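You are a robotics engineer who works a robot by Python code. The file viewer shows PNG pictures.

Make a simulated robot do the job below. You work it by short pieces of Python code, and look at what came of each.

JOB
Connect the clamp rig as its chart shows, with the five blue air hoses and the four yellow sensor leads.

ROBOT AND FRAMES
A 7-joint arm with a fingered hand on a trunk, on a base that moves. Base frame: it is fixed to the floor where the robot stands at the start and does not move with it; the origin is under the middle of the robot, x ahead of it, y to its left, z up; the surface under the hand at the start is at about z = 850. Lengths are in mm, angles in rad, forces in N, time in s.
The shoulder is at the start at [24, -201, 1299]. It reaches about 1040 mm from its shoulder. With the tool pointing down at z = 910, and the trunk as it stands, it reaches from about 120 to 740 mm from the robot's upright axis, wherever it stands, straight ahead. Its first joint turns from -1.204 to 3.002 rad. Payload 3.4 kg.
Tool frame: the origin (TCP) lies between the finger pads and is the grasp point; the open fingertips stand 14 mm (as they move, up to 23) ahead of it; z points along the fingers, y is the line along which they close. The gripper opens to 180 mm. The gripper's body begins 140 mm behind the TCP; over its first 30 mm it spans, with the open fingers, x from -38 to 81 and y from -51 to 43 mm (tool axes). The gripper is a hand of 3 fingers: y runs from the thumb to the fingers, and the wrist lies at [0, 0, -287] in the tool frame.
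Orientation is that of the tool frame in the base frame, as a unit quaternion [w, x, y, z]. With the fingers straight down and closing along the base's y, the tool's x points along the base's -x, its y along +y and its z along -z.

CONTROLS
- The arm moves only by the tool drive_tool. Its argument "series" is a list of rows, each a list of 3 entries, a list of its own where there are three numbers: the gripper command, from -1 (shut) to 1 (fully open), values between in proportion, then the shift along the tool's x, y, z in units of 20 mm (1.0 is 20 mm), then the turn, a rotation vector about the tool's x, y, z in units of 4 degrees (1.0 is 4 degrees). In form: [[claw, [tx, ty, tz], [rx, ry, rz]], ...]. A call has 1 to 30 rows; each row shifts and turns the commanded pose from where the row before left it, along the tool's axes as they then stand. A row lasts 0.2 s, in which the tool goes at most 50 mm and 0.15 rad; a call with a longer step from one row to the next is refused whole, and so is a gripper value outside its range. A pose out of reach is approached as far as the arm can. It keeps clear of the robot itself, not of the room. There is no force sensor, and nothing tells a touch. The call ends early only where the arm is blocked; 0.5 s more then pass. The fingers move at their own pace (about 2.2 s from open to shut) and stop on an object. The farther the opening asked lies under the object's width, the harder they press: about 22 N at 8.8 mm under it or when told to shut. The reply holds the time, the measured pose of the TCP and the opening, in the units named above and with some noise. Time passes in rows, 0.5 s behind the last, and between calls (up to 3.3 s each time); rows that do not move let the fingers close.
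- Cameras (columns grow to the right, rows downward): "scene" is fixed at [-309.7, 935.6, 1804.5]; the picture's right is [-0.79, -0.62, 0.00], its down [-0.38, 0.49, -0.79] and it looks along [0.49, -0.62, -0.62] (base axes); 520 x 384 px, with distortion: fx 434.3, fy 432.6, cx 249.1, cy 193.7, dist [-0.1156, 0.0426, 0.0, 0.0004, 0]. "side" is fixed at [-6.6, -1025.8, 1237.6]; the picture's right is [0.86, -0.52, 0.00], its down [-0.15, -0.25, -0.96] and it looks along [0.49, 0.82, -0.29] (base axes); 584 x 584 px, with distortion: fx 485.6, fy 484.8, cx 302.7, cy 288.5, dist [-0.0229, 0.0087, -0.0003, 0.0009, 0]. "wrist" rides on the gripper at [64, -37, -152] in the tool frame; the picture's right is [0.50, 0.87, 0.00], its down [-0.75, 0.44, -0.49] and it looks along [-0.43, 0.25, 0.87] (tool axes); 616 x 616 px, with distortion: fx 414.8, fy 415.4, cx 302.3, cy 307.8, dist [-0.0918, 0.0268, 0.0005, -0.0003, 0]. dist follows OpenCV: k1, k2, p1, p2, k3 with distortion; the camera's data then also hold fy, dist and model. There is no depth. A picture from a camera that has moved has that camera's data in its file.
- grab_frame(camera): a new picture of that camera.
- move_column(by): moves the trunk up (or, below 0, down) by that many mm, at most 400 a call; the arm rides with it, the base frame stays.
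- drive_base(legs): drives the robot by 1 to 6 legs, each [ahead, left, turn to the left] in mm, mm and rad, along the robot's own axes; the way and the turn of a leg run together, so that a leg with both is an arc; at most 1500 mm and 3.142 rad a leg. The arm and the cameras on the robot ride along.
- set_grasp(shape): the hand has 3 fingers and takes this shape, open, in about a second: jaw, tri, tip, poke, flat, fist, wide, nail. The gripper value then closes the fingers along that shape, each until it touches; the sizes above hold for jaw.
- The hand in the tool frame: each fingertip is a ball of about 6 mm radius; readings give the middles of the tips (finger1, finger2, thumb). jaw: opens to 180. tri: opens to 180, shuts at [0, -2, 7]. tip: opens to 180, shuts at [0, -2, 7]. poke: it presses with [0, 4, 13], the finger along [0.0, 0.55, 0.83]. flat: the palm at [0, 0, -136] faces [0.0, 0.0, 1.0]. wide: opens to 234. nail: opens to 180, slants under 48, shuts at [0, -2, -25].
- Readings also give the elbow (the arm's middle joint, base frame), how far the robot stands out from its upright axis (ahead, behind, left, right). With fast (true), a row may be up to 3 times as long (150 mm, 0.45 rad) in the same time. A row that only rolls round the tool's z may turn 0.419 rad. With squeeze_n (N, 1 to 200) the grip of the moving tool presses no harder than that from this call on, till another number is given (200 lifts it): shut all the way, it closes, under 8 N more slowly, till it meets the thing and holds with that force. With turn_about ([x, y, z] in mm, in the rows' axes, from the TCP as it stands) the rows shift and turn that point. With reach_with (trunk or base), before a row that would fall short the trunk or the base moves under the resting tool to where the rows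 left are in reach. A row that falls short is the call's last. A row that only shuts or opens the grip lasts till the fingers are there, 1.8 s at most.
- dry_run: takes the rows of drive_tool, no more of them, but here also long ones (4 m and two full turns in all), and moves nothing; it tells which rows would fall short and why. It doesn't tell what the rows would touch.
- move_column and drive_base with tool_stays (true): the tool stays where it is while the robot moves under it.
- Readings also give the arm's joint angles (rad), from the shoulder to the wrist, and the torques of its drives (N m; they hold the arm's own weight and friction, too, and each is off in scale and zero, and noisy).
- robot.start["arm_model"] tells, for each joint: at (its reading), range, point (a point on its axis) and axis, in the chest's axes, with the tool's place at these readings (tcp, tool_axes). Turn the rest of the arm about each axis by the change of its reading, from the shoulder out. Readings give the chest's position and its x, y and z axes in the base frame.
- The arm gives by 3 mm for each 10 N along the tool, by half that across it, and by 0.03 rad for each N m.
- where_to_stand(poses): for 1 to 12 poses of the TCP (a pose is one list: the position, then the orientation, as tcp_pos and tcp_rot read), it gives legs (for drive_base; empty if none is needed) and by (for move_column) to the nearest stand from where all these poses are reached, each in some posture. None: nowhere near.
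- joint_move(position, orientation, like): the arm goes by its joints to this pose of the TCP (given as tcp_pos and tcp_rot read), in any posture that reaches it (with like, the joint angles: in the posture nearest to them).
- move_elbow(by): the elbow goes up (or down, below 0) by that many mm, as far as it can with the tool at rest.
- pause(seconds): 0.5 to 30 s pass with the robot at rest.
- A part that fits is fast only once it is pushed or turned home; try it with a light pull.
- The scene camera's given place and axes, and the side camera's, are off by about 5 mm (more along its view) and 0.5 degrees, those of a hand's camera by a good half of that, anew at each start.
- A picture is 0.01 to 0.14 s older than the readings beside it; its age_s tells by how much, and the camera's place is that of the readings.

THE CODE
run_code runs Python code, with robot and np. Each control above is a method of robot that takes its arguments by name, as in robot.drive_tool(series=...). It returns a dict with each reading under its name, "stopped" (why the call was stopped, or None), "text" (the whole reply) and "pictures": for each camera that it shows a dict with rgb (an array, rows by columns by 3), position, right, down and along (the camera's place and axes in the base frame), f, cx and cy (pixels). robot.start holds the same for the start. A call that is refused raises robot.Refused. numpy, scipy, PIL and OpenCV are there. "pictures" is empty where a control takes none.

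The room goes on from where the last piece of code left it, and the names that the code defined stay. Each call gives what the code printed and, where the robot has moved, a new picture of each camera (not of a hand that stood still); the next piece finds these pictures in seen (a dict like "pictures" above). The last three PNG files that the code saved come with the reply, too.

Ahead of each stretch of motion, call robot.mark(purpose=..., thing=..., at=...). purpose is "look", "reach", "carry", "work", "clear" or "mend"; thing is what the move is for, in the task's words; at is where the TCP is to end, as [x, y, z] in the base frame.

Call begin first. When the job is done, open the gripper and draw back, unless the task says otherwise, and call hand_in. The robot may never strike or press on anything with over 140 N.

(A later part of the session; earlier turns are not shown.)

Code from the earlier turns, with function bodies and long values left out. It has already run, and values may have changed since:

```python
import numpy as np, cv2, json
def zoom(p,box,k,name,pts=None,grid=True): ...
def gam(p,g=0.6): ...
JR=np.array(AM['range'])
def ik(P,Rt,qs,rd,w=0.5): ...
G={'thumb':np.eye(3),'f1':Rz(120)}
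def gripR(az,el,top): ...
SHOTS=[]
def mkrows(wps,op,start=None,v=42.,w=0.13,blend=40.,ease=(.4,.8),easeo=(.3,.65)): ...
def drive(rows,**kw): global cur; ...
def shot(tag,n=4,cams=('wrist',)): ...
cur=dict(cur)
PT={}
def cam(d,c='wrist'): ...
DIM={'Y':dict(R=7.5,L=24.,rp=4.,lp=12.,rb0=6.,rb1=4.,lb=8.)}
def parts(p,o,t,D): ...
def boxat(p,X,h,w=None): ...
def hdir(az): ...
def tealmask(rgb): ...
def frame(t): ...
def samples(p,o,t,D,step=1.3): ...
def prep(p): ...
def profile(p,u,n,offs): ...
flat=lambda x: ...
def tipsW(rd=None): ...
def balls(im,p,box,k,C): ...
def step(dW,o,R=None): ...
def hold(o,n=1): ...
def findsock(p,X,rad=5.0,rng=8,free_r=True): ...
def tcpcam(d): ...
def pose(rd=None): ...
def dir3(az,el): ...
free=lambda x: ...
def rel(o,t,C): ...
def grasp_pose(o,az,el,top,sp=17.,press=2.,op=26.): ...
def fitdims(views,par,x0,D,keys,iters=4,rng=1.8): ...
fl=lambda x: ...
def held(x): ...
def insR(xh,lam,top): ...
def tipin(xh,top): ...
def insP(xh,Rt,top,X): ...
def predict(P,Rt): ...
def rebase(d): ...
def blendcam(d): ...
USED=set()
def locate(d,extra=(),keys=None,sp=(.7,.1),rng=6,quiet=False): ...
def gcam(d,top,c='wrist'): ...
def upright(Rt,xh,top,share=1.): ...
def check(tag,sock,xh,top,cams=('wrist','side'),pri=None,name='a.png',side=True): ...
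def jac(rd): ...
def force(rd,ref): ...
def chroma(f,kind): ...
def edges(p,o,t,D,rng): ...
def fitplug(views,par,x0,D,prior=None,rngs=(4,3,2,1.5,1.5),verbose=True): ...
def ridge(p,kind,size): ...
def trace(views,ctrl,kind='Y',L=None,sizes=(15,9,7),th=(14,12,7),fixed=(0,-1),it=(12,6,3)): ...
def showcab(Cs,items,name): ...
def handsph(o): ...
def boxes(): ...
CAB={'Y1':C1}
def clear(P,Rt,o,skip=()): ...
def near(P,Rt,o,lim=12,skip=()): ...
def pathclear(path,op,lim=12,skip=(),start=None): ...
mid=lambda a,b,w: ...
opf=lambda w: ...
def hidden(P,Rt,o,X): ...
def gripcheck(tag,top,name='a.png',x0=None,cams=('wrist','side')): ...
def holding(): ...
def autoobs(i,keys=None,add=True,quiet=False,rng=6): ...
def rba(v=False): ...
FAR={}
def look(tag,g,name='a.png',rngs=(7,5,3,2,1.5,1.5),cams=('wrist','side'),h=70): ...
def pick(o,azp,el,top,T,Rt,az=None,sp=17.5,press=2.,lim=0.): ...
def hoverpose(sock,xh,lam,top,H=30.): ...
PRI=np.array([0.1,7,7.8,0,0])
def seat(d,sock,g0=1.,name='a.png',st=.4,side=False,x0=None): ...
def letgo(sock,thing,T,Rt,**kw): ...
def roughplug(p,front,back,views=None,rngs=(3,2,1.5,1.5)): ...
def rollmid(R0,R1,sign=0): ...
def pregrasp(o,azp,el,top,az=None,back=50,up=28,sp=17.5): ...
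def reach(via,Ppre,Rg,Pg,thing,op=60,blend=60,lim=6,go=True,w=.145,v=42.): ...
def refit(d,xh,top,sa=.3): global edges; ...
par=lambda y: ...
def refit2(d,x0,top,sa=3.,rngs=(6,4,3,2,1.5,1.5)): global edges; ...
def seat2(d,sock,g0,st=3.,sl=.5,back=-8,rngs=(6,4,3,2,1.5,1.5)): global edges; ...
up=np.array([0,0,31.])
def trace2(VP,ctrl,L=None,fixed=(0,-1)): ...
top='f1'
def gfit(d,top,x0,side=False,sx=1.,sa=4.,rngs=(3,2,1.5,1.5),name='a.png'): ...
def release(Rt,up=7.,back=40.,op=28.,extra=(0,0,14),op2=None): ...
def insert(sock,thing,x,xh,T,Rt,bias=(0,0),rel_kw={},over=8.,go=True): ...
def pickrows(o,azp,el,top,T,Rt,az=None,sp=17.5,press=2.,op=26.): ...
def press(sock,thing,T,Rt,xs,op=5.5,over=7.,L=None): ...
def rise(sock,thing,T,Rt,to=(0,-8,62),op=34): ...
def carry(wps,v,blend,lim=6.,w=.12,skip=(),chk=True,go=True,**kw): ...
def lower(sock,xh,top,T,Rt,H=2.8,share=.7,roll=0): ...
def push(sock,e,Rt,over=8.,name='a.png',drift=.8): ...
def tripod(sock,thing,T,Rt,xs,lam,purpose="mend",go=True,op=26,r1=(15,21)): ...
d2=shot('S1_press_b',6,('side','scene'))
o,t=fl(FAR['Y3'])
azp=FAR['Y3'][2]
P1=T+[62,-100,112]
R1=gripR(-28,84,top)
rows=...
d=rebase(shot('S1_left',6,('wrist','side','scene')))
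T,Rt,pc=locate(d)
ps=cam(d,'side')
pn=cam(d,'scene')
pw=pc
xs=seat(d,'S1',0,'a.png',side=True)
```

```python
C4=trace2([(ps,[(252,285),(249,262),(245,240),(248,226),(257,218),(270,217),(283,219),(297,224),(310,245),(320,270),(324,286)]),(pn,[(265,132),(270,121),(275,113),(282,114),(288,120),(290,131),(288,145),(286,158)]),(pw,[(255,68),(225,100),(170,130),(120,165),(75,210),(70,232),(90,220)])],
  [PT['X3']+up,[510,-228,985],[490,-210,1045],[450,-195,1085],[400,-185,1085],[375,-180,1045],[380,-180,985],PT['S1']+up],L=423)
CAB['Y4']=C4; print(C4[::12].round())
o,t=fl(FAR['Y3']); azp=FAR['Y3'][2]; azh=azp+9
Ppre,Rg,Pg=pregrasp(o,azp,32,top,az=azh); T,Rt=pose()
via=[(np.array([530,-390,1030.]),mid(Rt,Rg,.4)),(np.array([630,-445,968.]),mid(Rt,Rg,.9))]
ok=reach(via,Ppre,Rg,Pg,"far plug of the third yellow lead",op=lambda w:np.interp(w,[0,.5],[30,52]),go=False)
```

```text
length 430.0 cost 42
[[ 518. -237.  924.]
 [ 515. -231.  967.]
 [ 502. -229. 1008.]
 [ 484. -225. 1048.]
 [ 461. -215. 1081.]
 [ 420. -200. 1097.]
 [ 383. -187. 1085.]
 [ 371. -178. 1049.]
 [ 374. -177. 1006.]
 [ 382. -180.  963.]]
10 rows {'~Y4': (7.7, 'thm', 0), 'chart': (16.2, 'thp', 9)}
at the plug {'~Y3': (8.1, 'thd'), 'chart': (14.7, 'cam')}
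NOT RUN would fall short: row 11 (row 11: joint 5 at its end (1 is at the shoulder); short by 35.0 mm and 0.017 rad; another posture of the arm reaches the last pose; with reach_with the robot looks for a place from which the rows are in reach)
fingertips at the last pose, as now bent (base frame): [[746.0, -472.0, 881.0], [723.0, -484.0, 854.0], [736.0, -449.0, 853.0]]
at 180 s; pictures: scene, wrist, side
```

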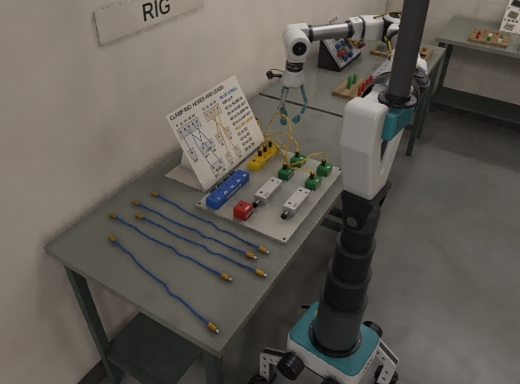

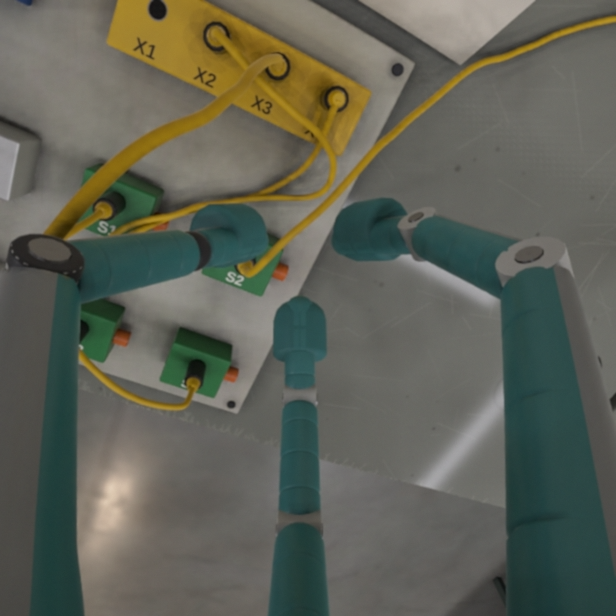

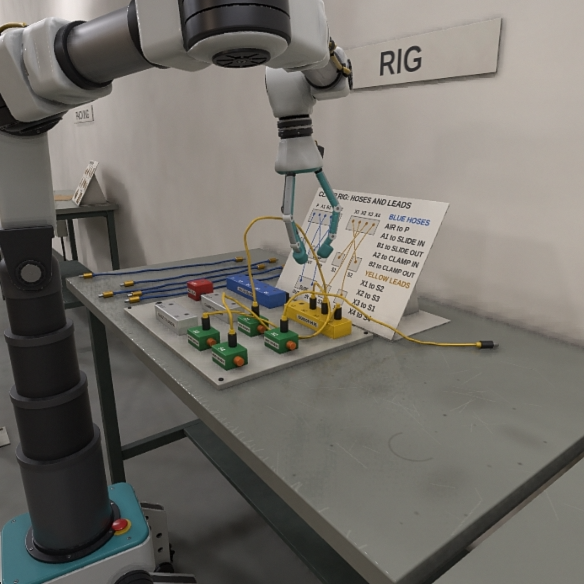

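```python
opf=lambda w:np.interp(w,[0,.5],[30,52])
for el in (32,35,38):
  for da in (7,10,13):
    Ppre,Rg,Pg=pregrasp(o,azp,el,top,az=azp+da)
    via=[(np.array([530,-390,1030.]),mid(Rt,Rg,.4)),(np.array([630,-445,968.]),mid(Rt,Rg,.9))]
    rows=mkrows(via+[(Ppre,Rg)],opf,blend=60,w=.145); r2,_,_=pickrows(o,azp,el,top,Ppre,Rg,az=azp+da)
    print(el,da,robot.dry_run(series=rows+r2+[step([0,0,-3],26,Rg)])['text'].split('\n')[0][:150])
print(JR)
```

```text
32 7 would fall short: row 13 (row 13: joint 5 at its end (1 is at the shoulder); short by 17.0 mm and 0.017 rad; another posture of the arm reaches the la
32 10 would fall short: row 14 (row 14: joint 5 at its end (1 is at the shoulder); short by 7.0 mm and 0.017 rad; another posture of the arm reaches the las
32 13 every row is in reach
35 7 every row is in reach
35 10 every row is in reach
35 13 every row is in reach
38 7 every row is in reach
38 10 every row is in reach
38 13 every row is in reach
[[-1.15  2.97]
 [-0.4   2.57]
 [-2.57  2.57]
 [ 0.03  2.51]
 [-2.86  2.86]
 [-2.01  2.01]
 [-3.    3.  ]]
at 180 s; pictures: scene, wrist, side
```

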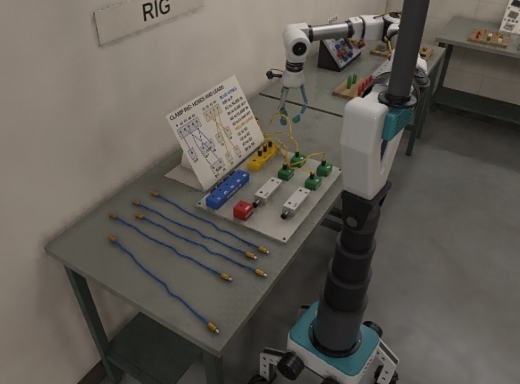

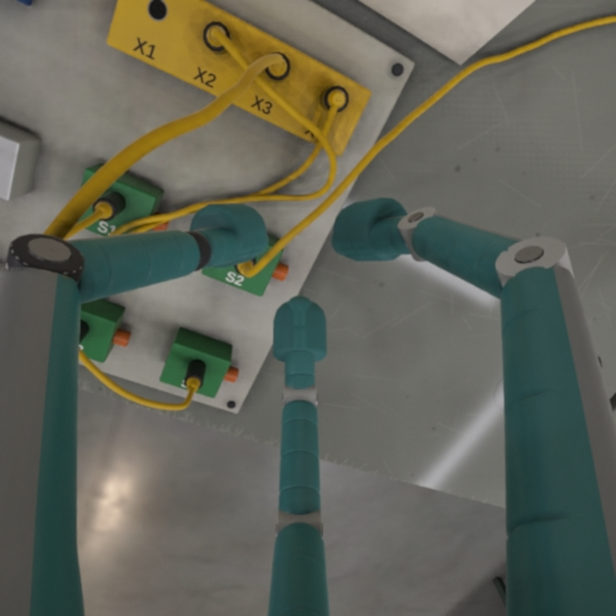

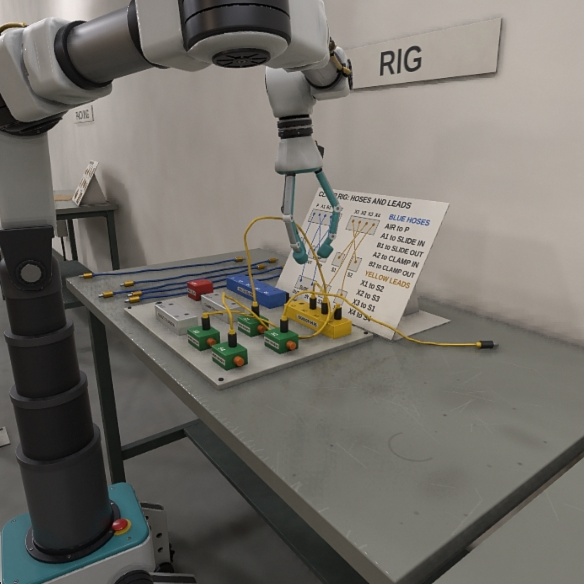

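```python
azh=azp+10; Ppre,Rg,Pg=pregrasp(o,azp,35,top,az=azh)
via=[(np.array([530,-390,1030.]),mid(Rt,Rg,.4)),(np.array([630,-445,968.]),mid(Rt,Rg,.9))]
rows=mkrows(via+[(Ppre,Rg)],opf,blend=60,w=.145); print(pathclear(mkrows.path,opf,25))
robot.mark(purpose="reach",thing="far plug of the third yellow lead",at=Pg.tolist()); drive(rows+hold(52,1))
d,T,Rt,o,azp=look('Y3f_pre',[o[0],o[1],azp])
```

```text
{'~Y4': (7.8, 'thm', 0), 'chart': (19.8, 'thp', 9)}
t 183.3 stopped None tcp [690.8, -453.4, 924.8] [0.189, 0.883, 0.086, 0.421] open 49.4 tips [[27.9, 16.3, 8.1], [-28.5, 16.5, 8.1], [-0.1, -31.7, 8.1]]
   q [1.59, 1.127, -2.002, 1.709, -2.747, 0.813, -0.497] tq [17.61, 0.72, 9.79, 1.63, -0.17, -0.13, 0.06] elbow [213.3, -538.6, 1293.9] chest [7.5, -6.8, 1306.9]
fit [ 747.88 -474.39  -27.81] n [110] med 0.14 sd [0.14 0.14 0.44]
at 183 s; pictures: scene, wrist, side, a.png
```

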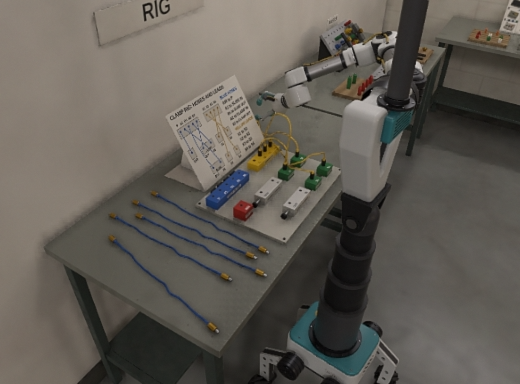

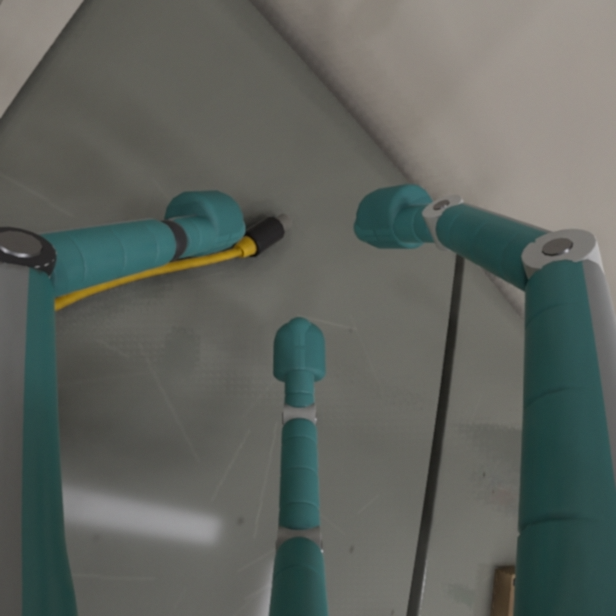

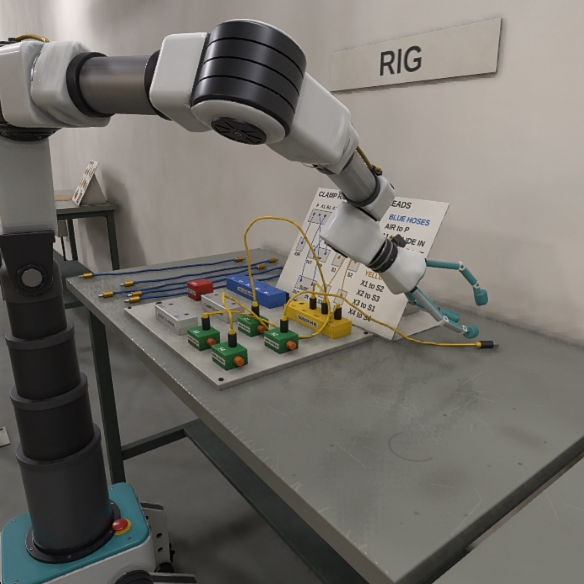

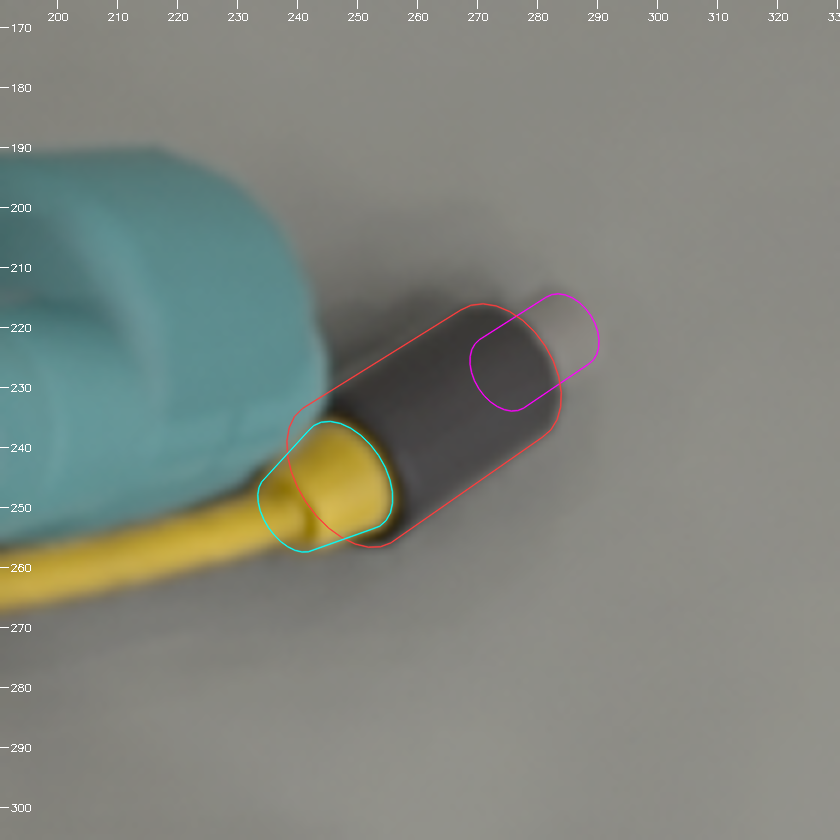

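```python
r_=pick(o,azp,35,top,T,Rt,az=azp+8,press=2.5,lim=8)
if r_:
    Pg,Rg=r_; d=rebase(shot('Y3f_closed',4,('wrist','side'))); xh=gfit(d,top,[0,6,7.5,33,3],rngs=(5,3,2,1.5,1.5),side=True); print(cur['opening'])
```

```text
grasp [ 731.03 -465.73  866.  ] {'~Y3': (7.7, 'thd', 4), 'chart': (11.7, 'cam', 6)}
t 186.7 stopped None tcp [730.8, -466.1, 866.7] [0.195, 0.882, 0.08, 0.422] open 18.8 tips [[6.5, 3.0, 4.1], [-9.6, 7.9, 5.0], [0.5, -12.8, 5.7]]
   q [1.445, 0.995, -1.951, 1.466, -2.81, 0.716, -0.429] tq [16.92, 2.72, 6.93, 1.61, 0.18, -0.01, 0.16] elbow [254.1, -505.5, 1258.1] chest [7.0, -7.1, 1304.5]
tips [869.75 859.78 858.06] [[ -0.65  -7.13   4.1 ]
 [ 11.64   4.36   5.  ]
 [-11.34   5.97   5.7 ]]
fit [-0.1   5.18  5.95 33.74  0.17] n [67, 13] med 0.19 sd [0.24 0.29 0.62 1.61 0.64]
   s -11.7 side -0.3 up 11.3 dist 11.3
   s -17.3 side -11.8 up 0.3 dist 11.8
   s -17.7 side 11.2 up 0.3 dist 11.2
tip [ -0.01 -10.93  30.07]
18.8
at 187 s; pictures: scene, wrist, side, a.png
```

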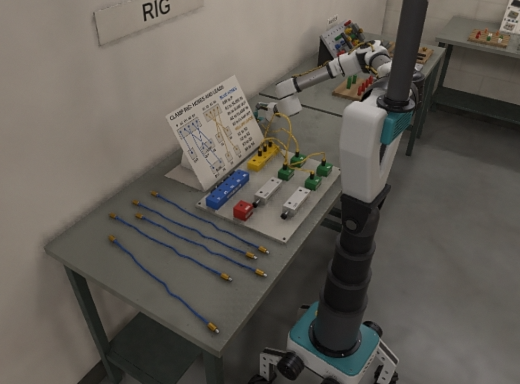

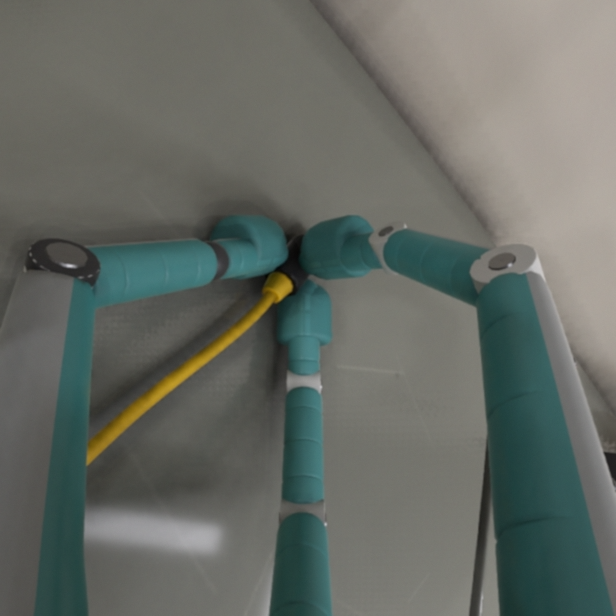

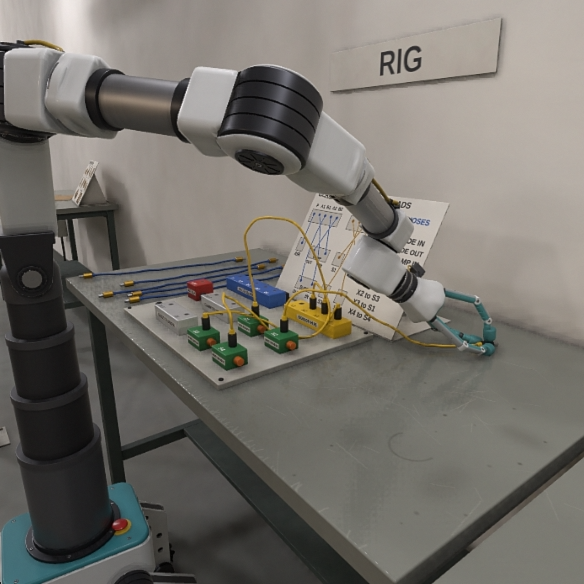

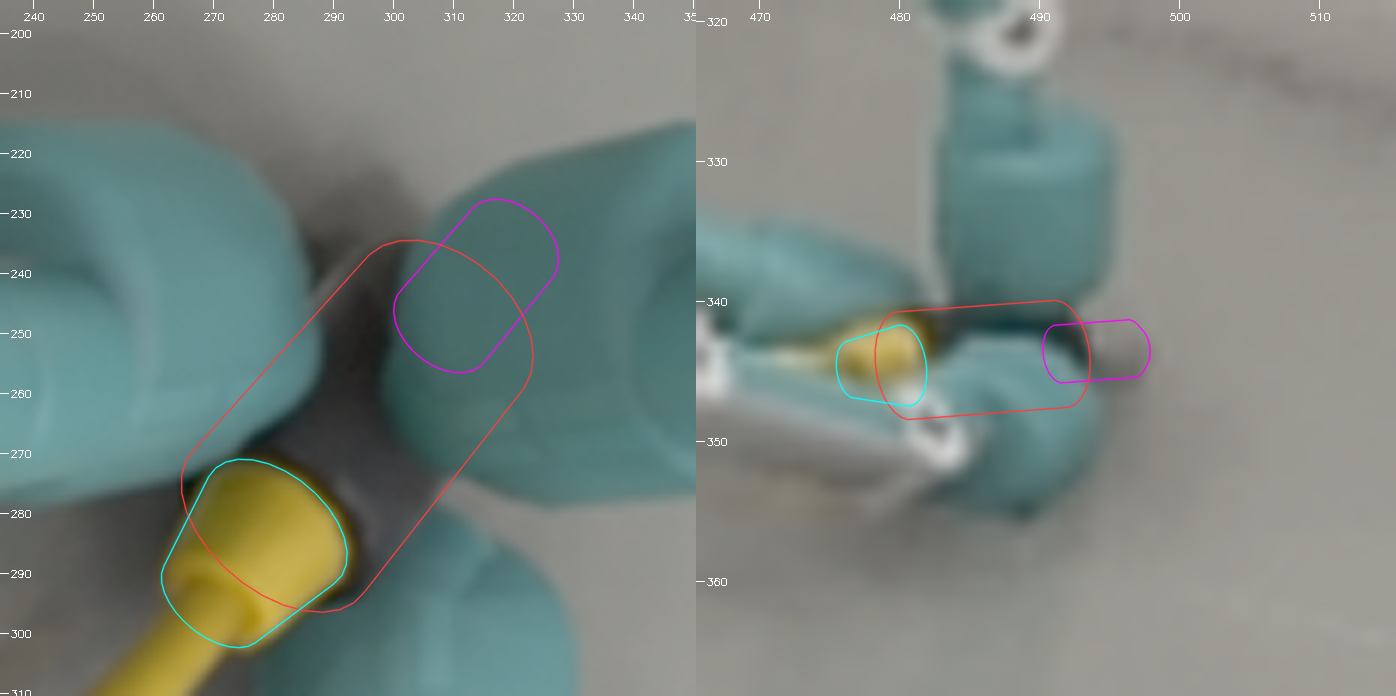

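```python
OP=13; xh=np.array([0,6.,7.5,31,0.]); lam=56; C3=CAB.pop('Y3')
Ph,Ri=hoverpose('X1',xh,lam,top,H=28); T,Rt=pose()
wps=[(T+[-8,-3,30],Rt),(np.array([650,-450,965.]),gripR(-18,62,top)),(np.array([560,-345,1085.]),gripR(-8,92,top)),(np.array([535,-215,1105.]),gripR(30,108,top)),(Ph+[8,2,60],mid(gripR(30,108,top),Ri,.9)),(Ph,Ri)]
robot.mark(purpose="carry",thing="far plug of the third yellow lead to X1",at=Ph.tolist())
ok=carry(wps,v=[22,42,42,42,36,20],blend=[20,60,60,50,25],lim=9,w=.135)
if ok:
    d,T,Rt,x=check('X1_hover','X1',xh,top,pri=PRI); print(cur['opening'])
```

```text
at depth {'hub': (-4.0, 'f1d'), 'plugX2': (14.6, 'f2d')}
23 rows {'chart': (14.7, 'cam', 0)}
t 187.9 stopped None tcp [716.7, -466.6, 899.1] [0.187, 0.892, 0.08, 0.403] open 19.0 tips [[4.7, 3.5, 3.8], [-11.7, 6.1, 6.2], [0.5, -14.2, 6.7]]
   q [1.539, 1.061, -1.972, 1.541, -2.66, 0.735, -0.569] tq [19.22, 1.09, 8.78, 0.76, -0.19, -0.02, 0.11] elbow [235.8, -522.0, 1284.0] chest [6.3, -7.6, 1303.2]
held 23.7 141
t 192.5 stopped None tcp [516.2, -149.1, 952.7] [0.058, 0.705, 0.657, -0.261] open 18.5 tips [[7.4, 3.6, 5.3], [-10.9, 7.3, 6.2], [0.5, -14.2, 6.7]]
   q [1.695, 0.311, -2.058, 1.22, -1.375, 1.726, -2.231] tq [25.48, 0.22, 8.44, -1.01, 0.59, 0.26, 0.06] elbow [401.1, -295.2, 1331.6] chest [7.6, -3.5, 1303.1]
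locate [] shift [0. 0. 0.] turn [0. 0. 0.] res 
fit [-0.27  6.91  8.3  26.38 -0.01] n [79] med 0.47 sd [0.24 0.23 0.66 1.16 0.53]
tip g [-0.28 -5.98 34.28] tip - X1 [-0.39 -1.99 27.64] axis [-2.75 -3.76]
18.5
at 192 s; pictures: scene, wrist, side, a.png
```

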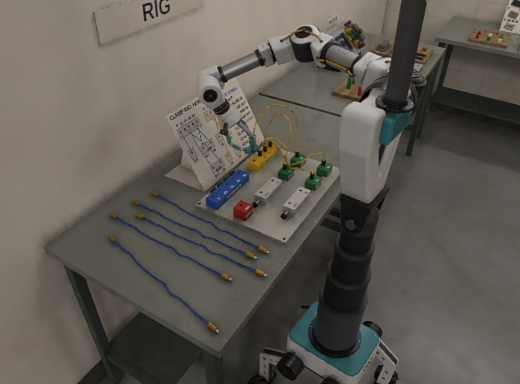

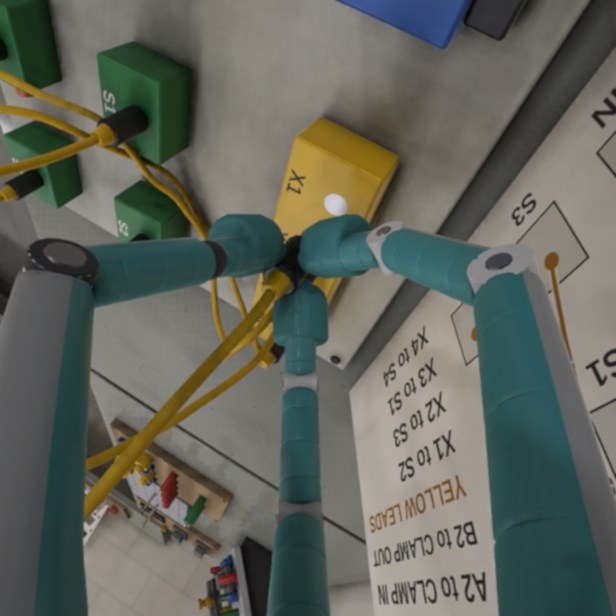

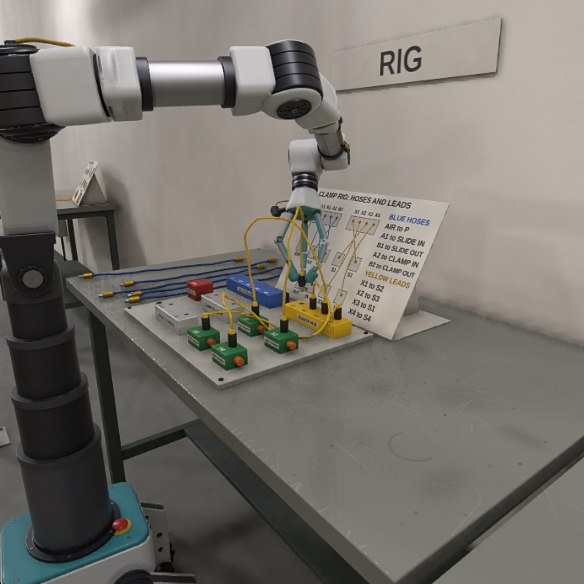

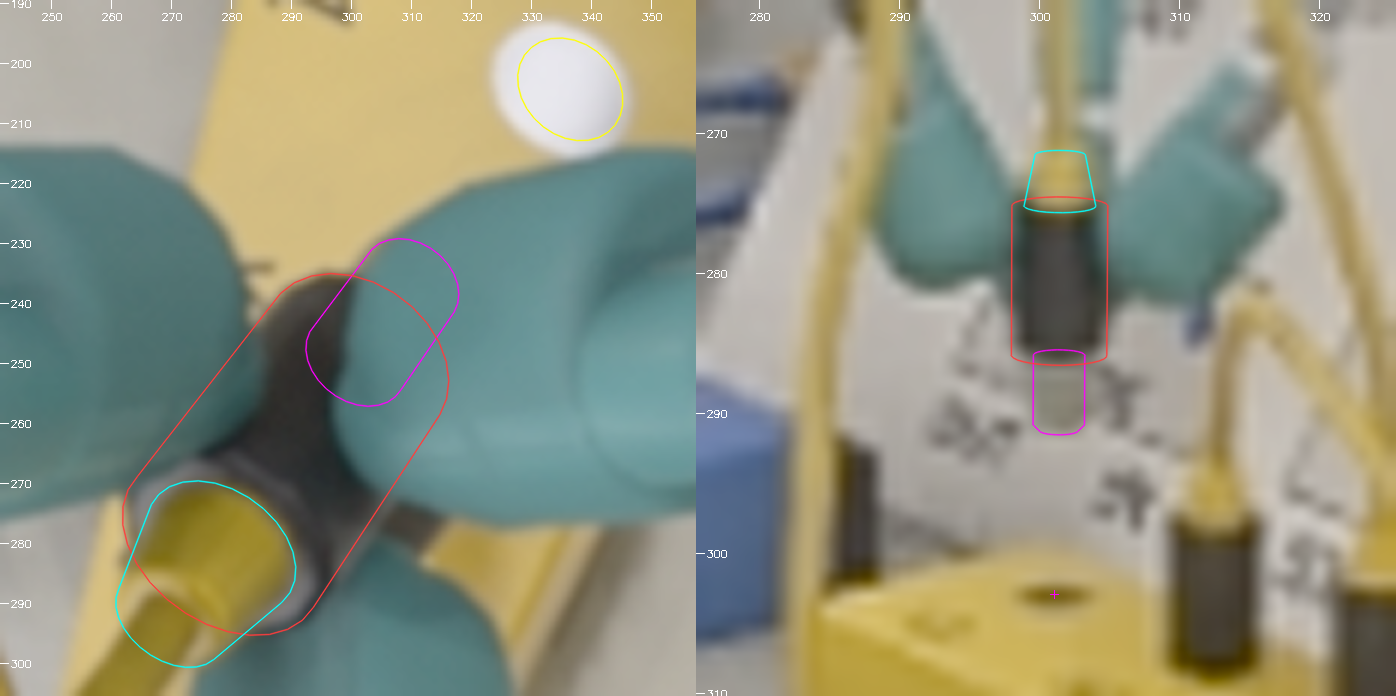

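```python
f_=findsock(blendcam(d),PT['X1'],6.3,5); print(f_)
ex=[(PT['X1'],f_[0])] if f_ else [(PT['X1'],np.array([335.2,204.2]))]
T,Rt,pc=locate(d,extra=ex); x=gfit(d,top,[-.2,6.3,7.8,29,0],side=True,sx=.5,sa=3)
print(T+Rt@tipin(x,top)-PT['X1'],np.degrees(Rt@G[top]@held(x)[1])[:2])
```

```text
(array([335.15, 204.51]), 35.258934920775516, 0.875, np.float64(6.3079582314104945), 0.06483923695741642)
locate [] shift [ 0.51  0.23 -0.25] turn [0.   0.04 0.01] res [[0.0, -0.0]]
fit [-0.46  6.68  7.72 27.04  0.08] n [77, 23] med 0.30 sd [0.21 0.21 0.57 0.98 0.47]
   s -12.4 side -0.1 up 14.4 dist 14.4
   s -17.9 side -12.3 up 1.3 dist 12.3
   s -17.9 side 12.1 up 0.7 dist 12.1
tip [-0.42 -6.51 33.55]
[ 0.48 -0.97 27.73] [-2.28 -3.24]
at 192 s; pictures: a.png
```

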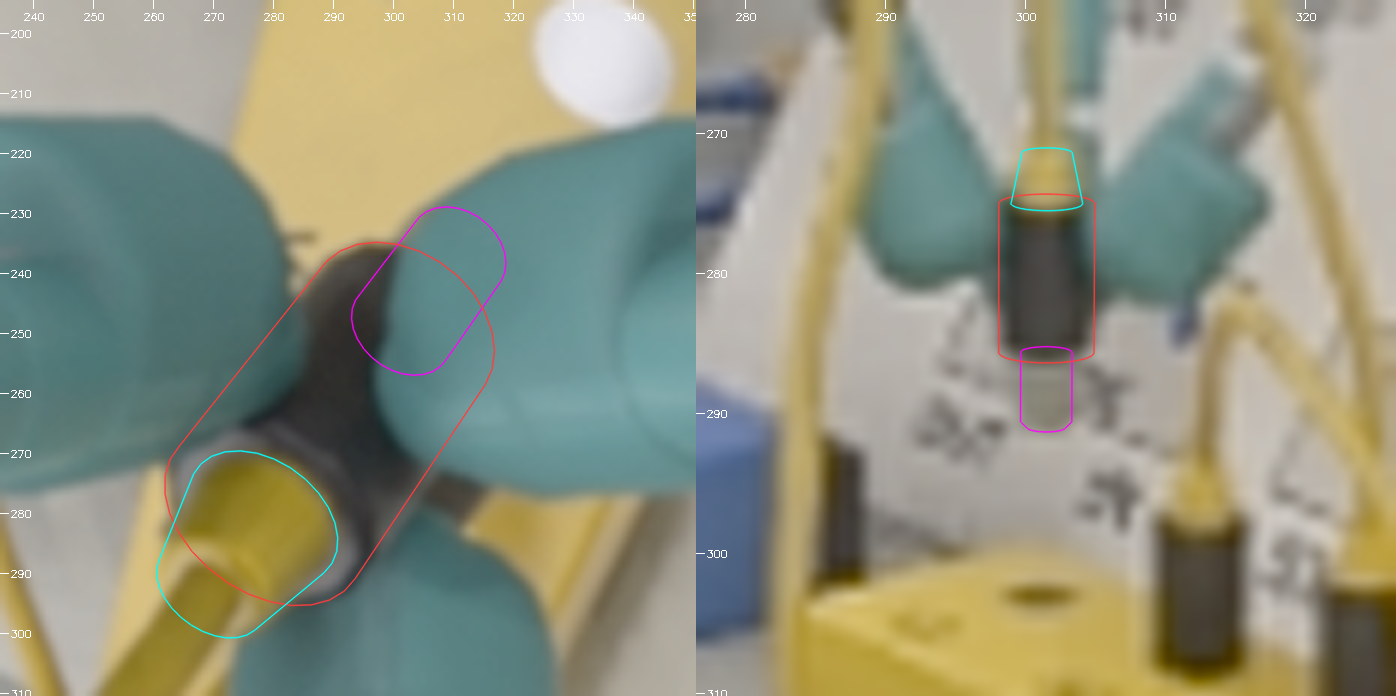

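```python
xh=x.copy(); robot.mark(purpose="carry",thing="far plug of the third yellow lead to X1",at=insP(xh,Rt,top,PT['X1']+[0,0,2.8]).tolist())
lower('X1',xh,top,T,Rt,share=.7,H=3.2); d,T,Rt,x=check('X1_near','X1',xh,top,pri=PRI); print(cur['opening'])
pc=d['pc']; y=fitplug([pc],lambda y:(PT['S1']+[y[0],y[1],0],np.array([0,0,-1.])),[0,0],DIM['Y'],rngs=(4,3,2,1.5))
x2=gfit(d,top,xh,side=True,sx=.5,sa=1,name='b.png'); print(T+Rt@tipin(x2,top)-PT['X1'])
```

```text
at depth {'hub': (0.5, 'f1d')}
t 193.7 stopped None tcp [513.8, -150.2, 927.8] [0.056, 0.709, 0.661, -0.241] open 19.4 tips [[6.8, 3.1, 4.7], [-10.0, 5.6, 6.2], [0.2, -13.1, 6.2]]
   q [1.669, 0.337, -2.056, 1.255, -1.403, 1.662, -2.21] tq [25.0, 0.86, 8.45, 0.08, 0.55, 0.28, 0.08] elbow [393.6, -300.2, 1319.4] chest [7.6, -3.6, 1303.1]
locate [] shift [ 0. -0.  0.] turn [0. 0. 0.] res 
fit [-0.2   6.8   8.17 27.79 -0.31] n [78] med 0.27 sd [0.24 0.21 0.66 0.96 0.47]
tip g [-0.36 -6.73 33.82] tip - X1 [-1.1  -0.4   2.64] axis [-0.67 -0.52]
19.4
fit [-0.27  0.37] n [138] med 0.19 sd [0.12 0.13]
fit [-0.52  6.61  7.23 27.24  0.  ] n [77, 23] med 0.21 sd [0.2  0.19 0.54 0.69 0.4 ]
   s -12.8 side 0.3 up 13.7 dist 13.7
   s -17.6 side -10.4 up 1.2 dist 10.4
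   s -17.8 side 10.9 up 0.6 dist 10.9
tip [-0.52 -6.66 33.01]
[-1.05 -0.04  3.39]
at 194 s; pictures: scene, wrist, side, a.png, b.png
```

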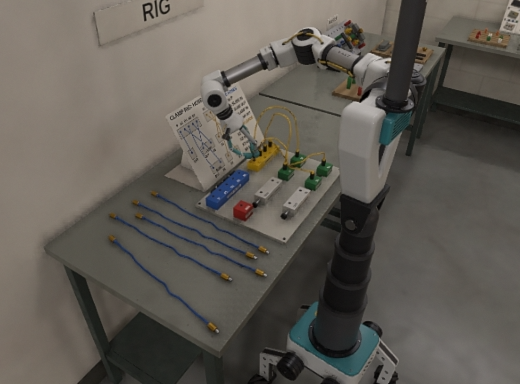

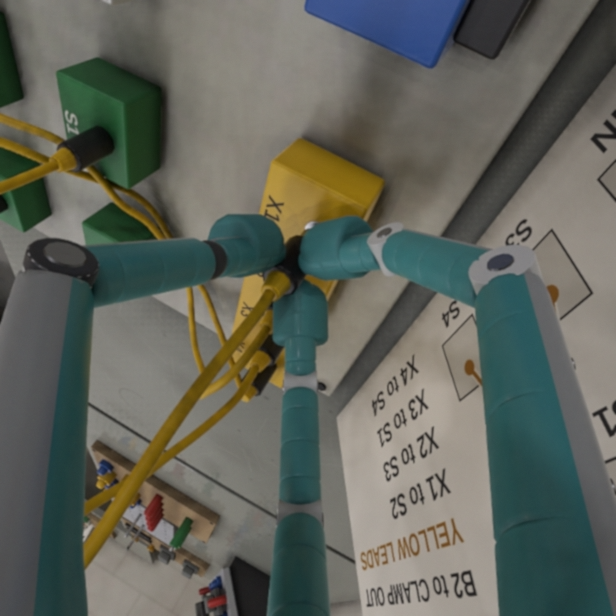

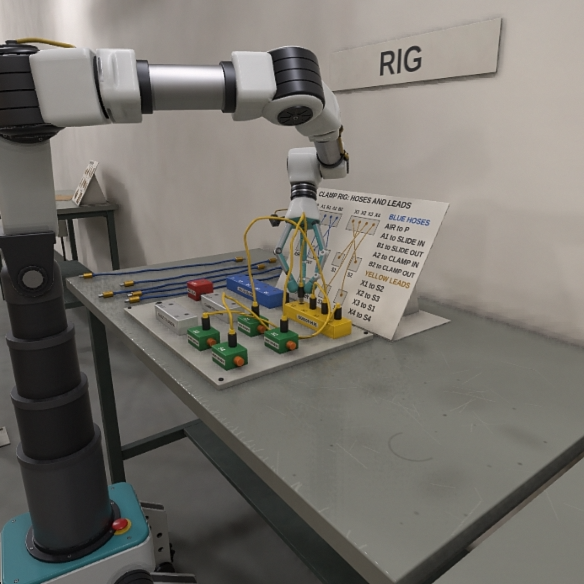

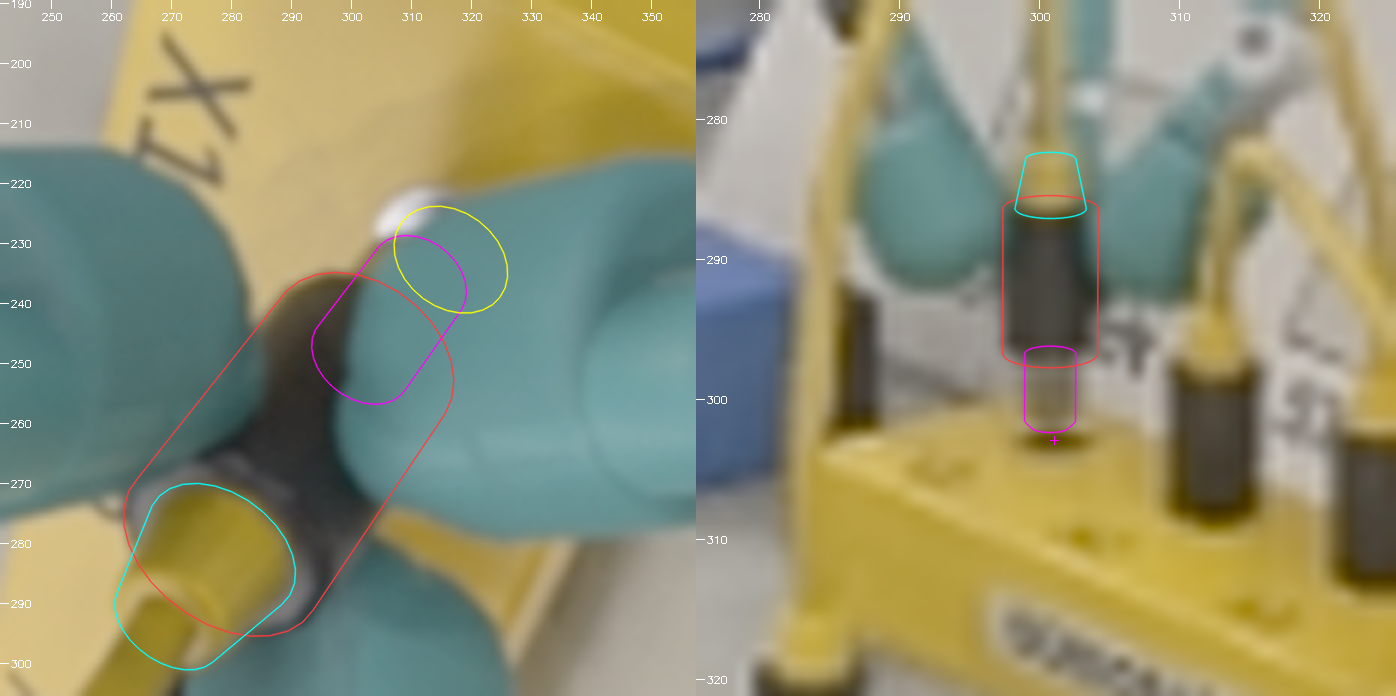

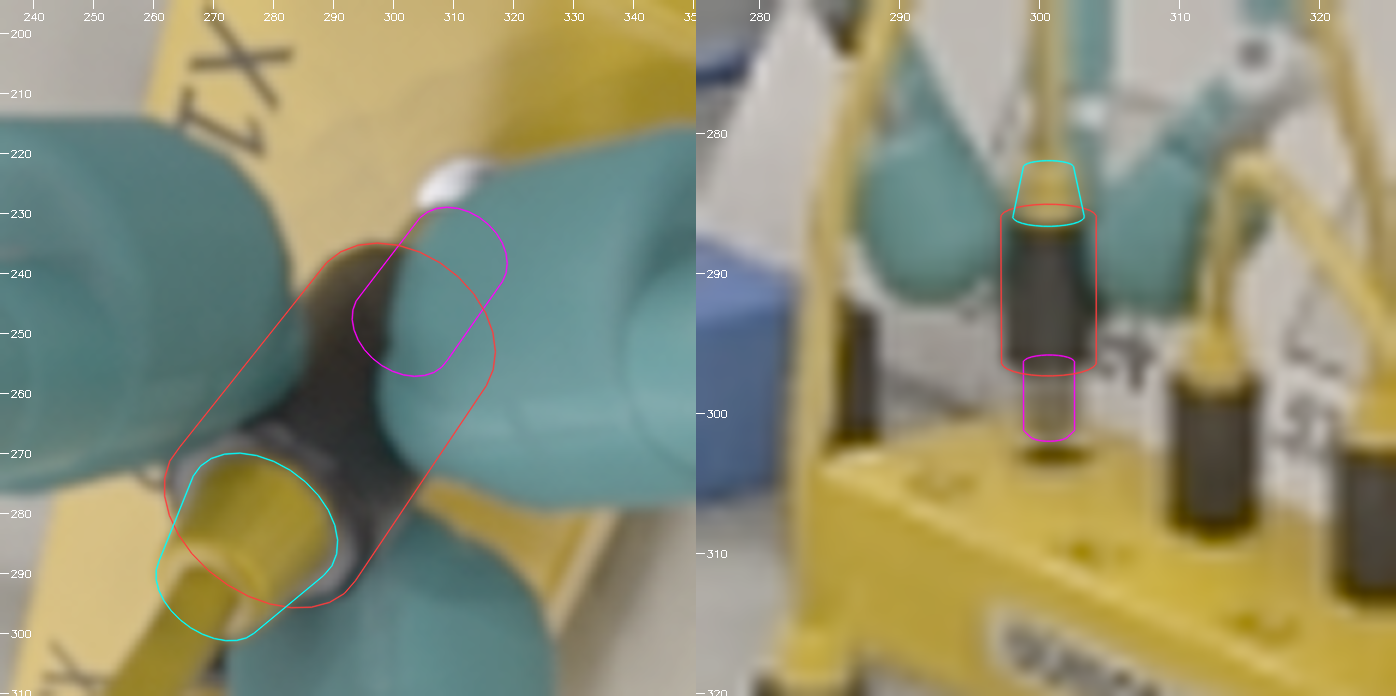

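```python
r_=insert('X1',"third yellow lead's plug",x,x2,T,Rt,bias=(.25,-.1),over=8.,rel_kw=dict(back=40,extra=(0,8,16)))
```

```text
off [-0.82 -0.32  3.01]
t 195.7 stopped None tcp [515.1, -149.1, 911.3] [0.057, 0.709, 0.66, -0.241] open 20.4 tips [[3.0, 1.1, 3.1], [-11.3, 4.9, 4.5], [0.2, -12.7, 4.5]]
   q [1.635, 0.321, -2.061, 1.22, -1.417, 1.646, -2.218] tq [19.81, 1.31, 5.75, 0.5, 0.1, -1.22, 0.15] elbow [398.0, -296.6, 1307.2] chest [6.3, -2.3, 1303.0]
locate [] shift [0. 0. 0.] turn [0. 0. 0.] res 
fit [-0.75  0.14  0.02 -0.04  0.01] n [63] med 0.26 sd [0.22 0.25 0.38 0.08 0.1 ]
fit [5.54 3.37 0.08 0.03 0.  ] n [26] med 0.01 sd [1.49 0.84 2.82 0.36 0.74]
fit [-0.75  0.14  0.02 -0.04  0.01] n [63] med 0.26 sd [0.22 0.25 0.38 0.08 0.1 ]
F [ 0.14  0.27 11.14] gap -0.75 tips [13.96 17.79 17.18]
t 197.7 stopped None tcp [524.1, -125.2, 969.2] [0.054, 0.71, 0.66, -0.239] open 39.2 tips [[23.0, 12.6, 8.1], [-22.3, 12.2, 7.2], [0.3, -26.1, 6.8]]
   q [1.712, 0.288, -2.03, 1.208, -1.358, 1.719, -2.222] tq [26.28, -0.21, 8.67, -1.03, 0.71, 0.39, 0.09] elbow [399.5, -282.5, 1338.7] chest [8.1, -3.5, 1305.2]
locate ['B2'] shift [ 0.8   0.01 -0.15] turn [-0.02  0.03  0.03] res [[0.0, 0.0]]
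fit [-1.   -0.13 -0.04 -0.01  0.01] n [119] med 0.14 sd [0.23 0.27 0.35 0.07 0.1 ]
gap after letting go -1.00
at 198 s; pictures: scene, wrist, side, a.png, b.png
```

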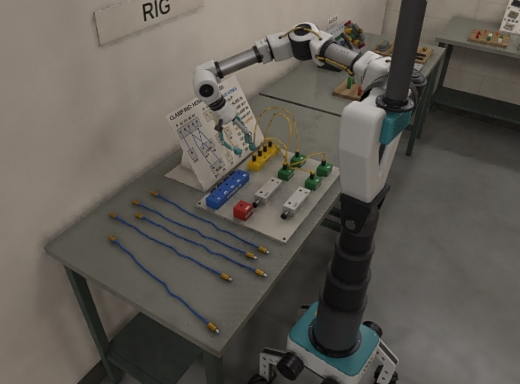

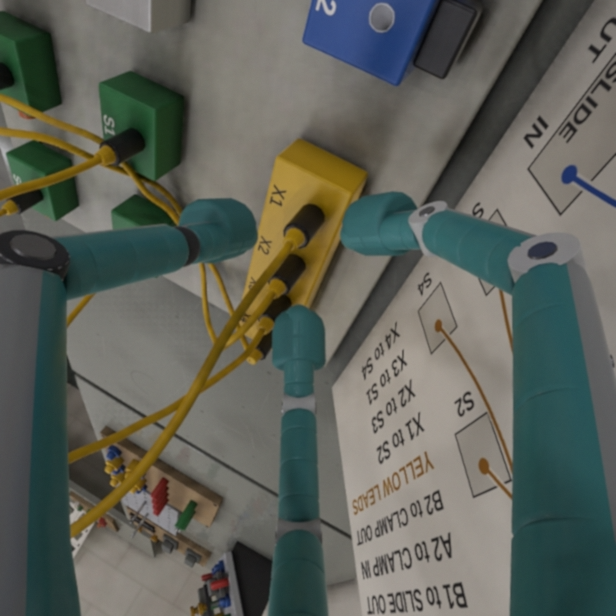

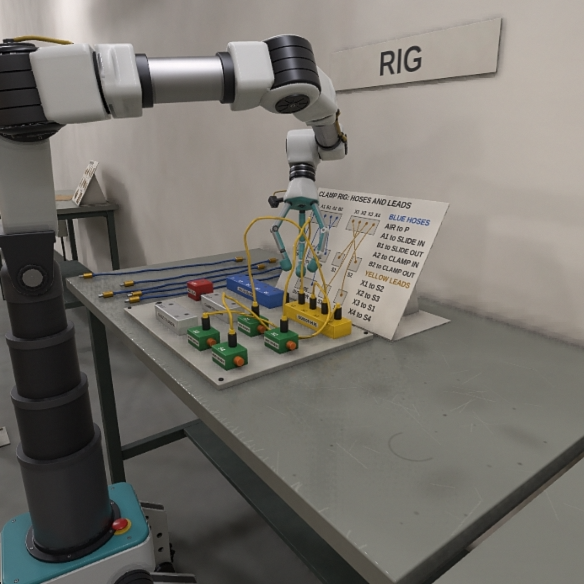

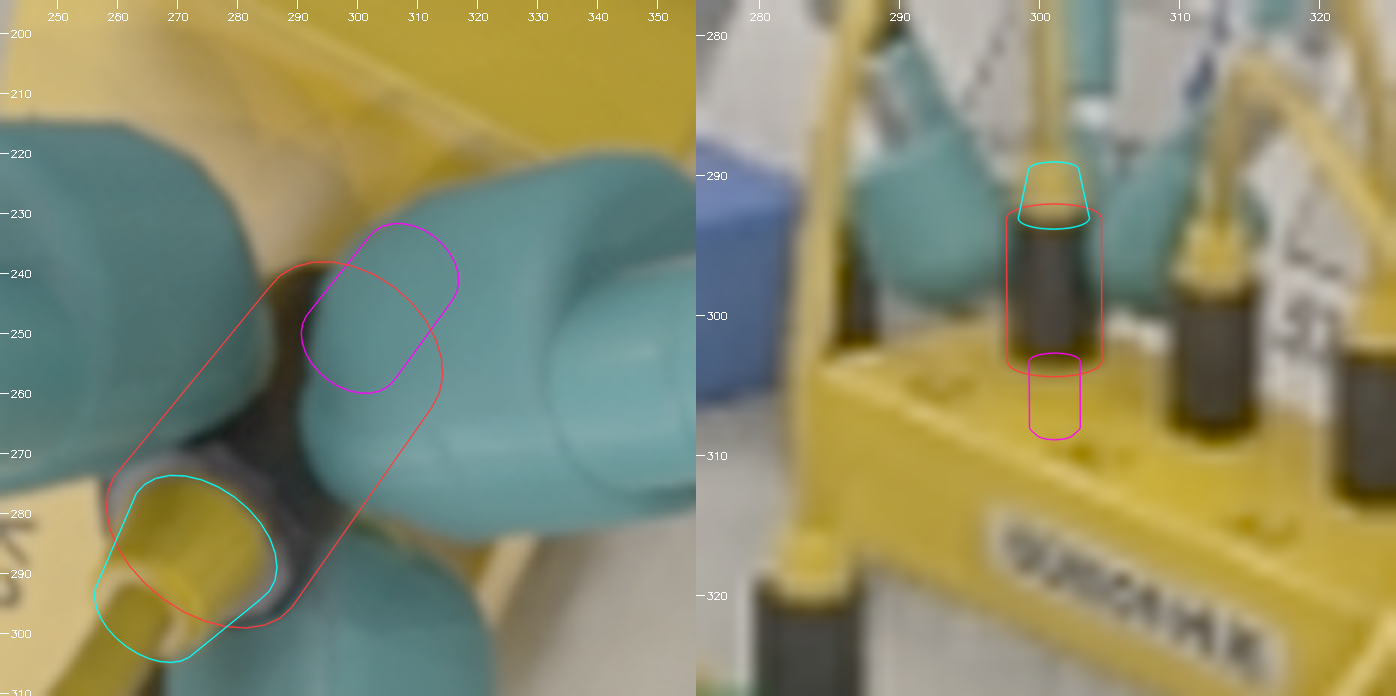

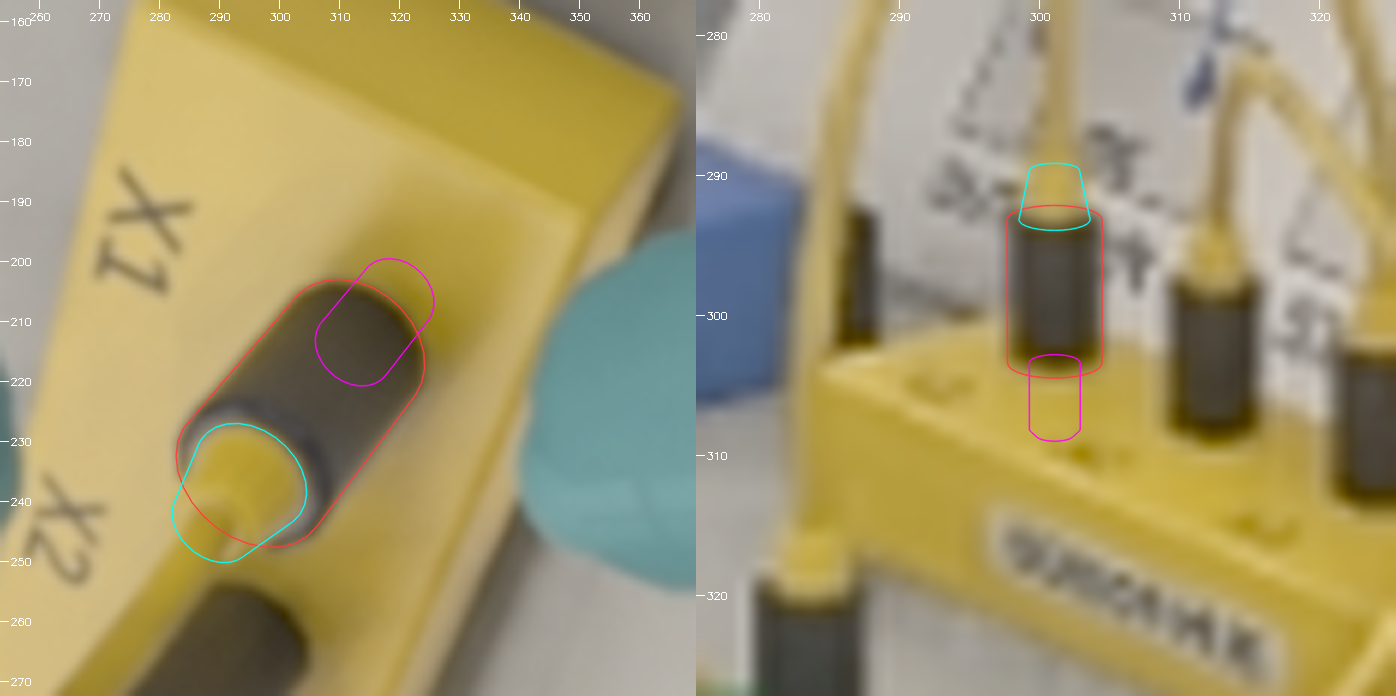

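```python
d=r_; dB=shot('blue0',12,('side','scene')); ps=cam(dB,'side'); pn=cam(dB,'scene')
zoom(gam(pn,.75),(95,180,285,340),7,'a.png'); zoom(gam(ps,.8),(60,245,300,310),6,'b.png')
q=[s for s in SHOTS if s['tag']=='S3_near'][-1]; zoom(gam(q['wrist'],.8),(140,360,230,450),12,'c.png')
print([s['tag'] for s in SHOTS[:20]])
```

```text
['start', 'Y1n_pre', 'Y1n_down', 'Y1n_closed', 'Y1n_lift', 'Y1n_closed2', 'Y1n_lift2', 'Y1n_down3', 'Y1n_closed3', 'Y1n_lift3', 'S4_hover', 'S4_near', 'S4_half', 'S4_home', 'S4_home2', 'S4_pull', 'S4_rest', 'S4_home3', 'S4_left', 'Y1f_pre']
at 198 s; pictures: a.png, b.png, c.png
```

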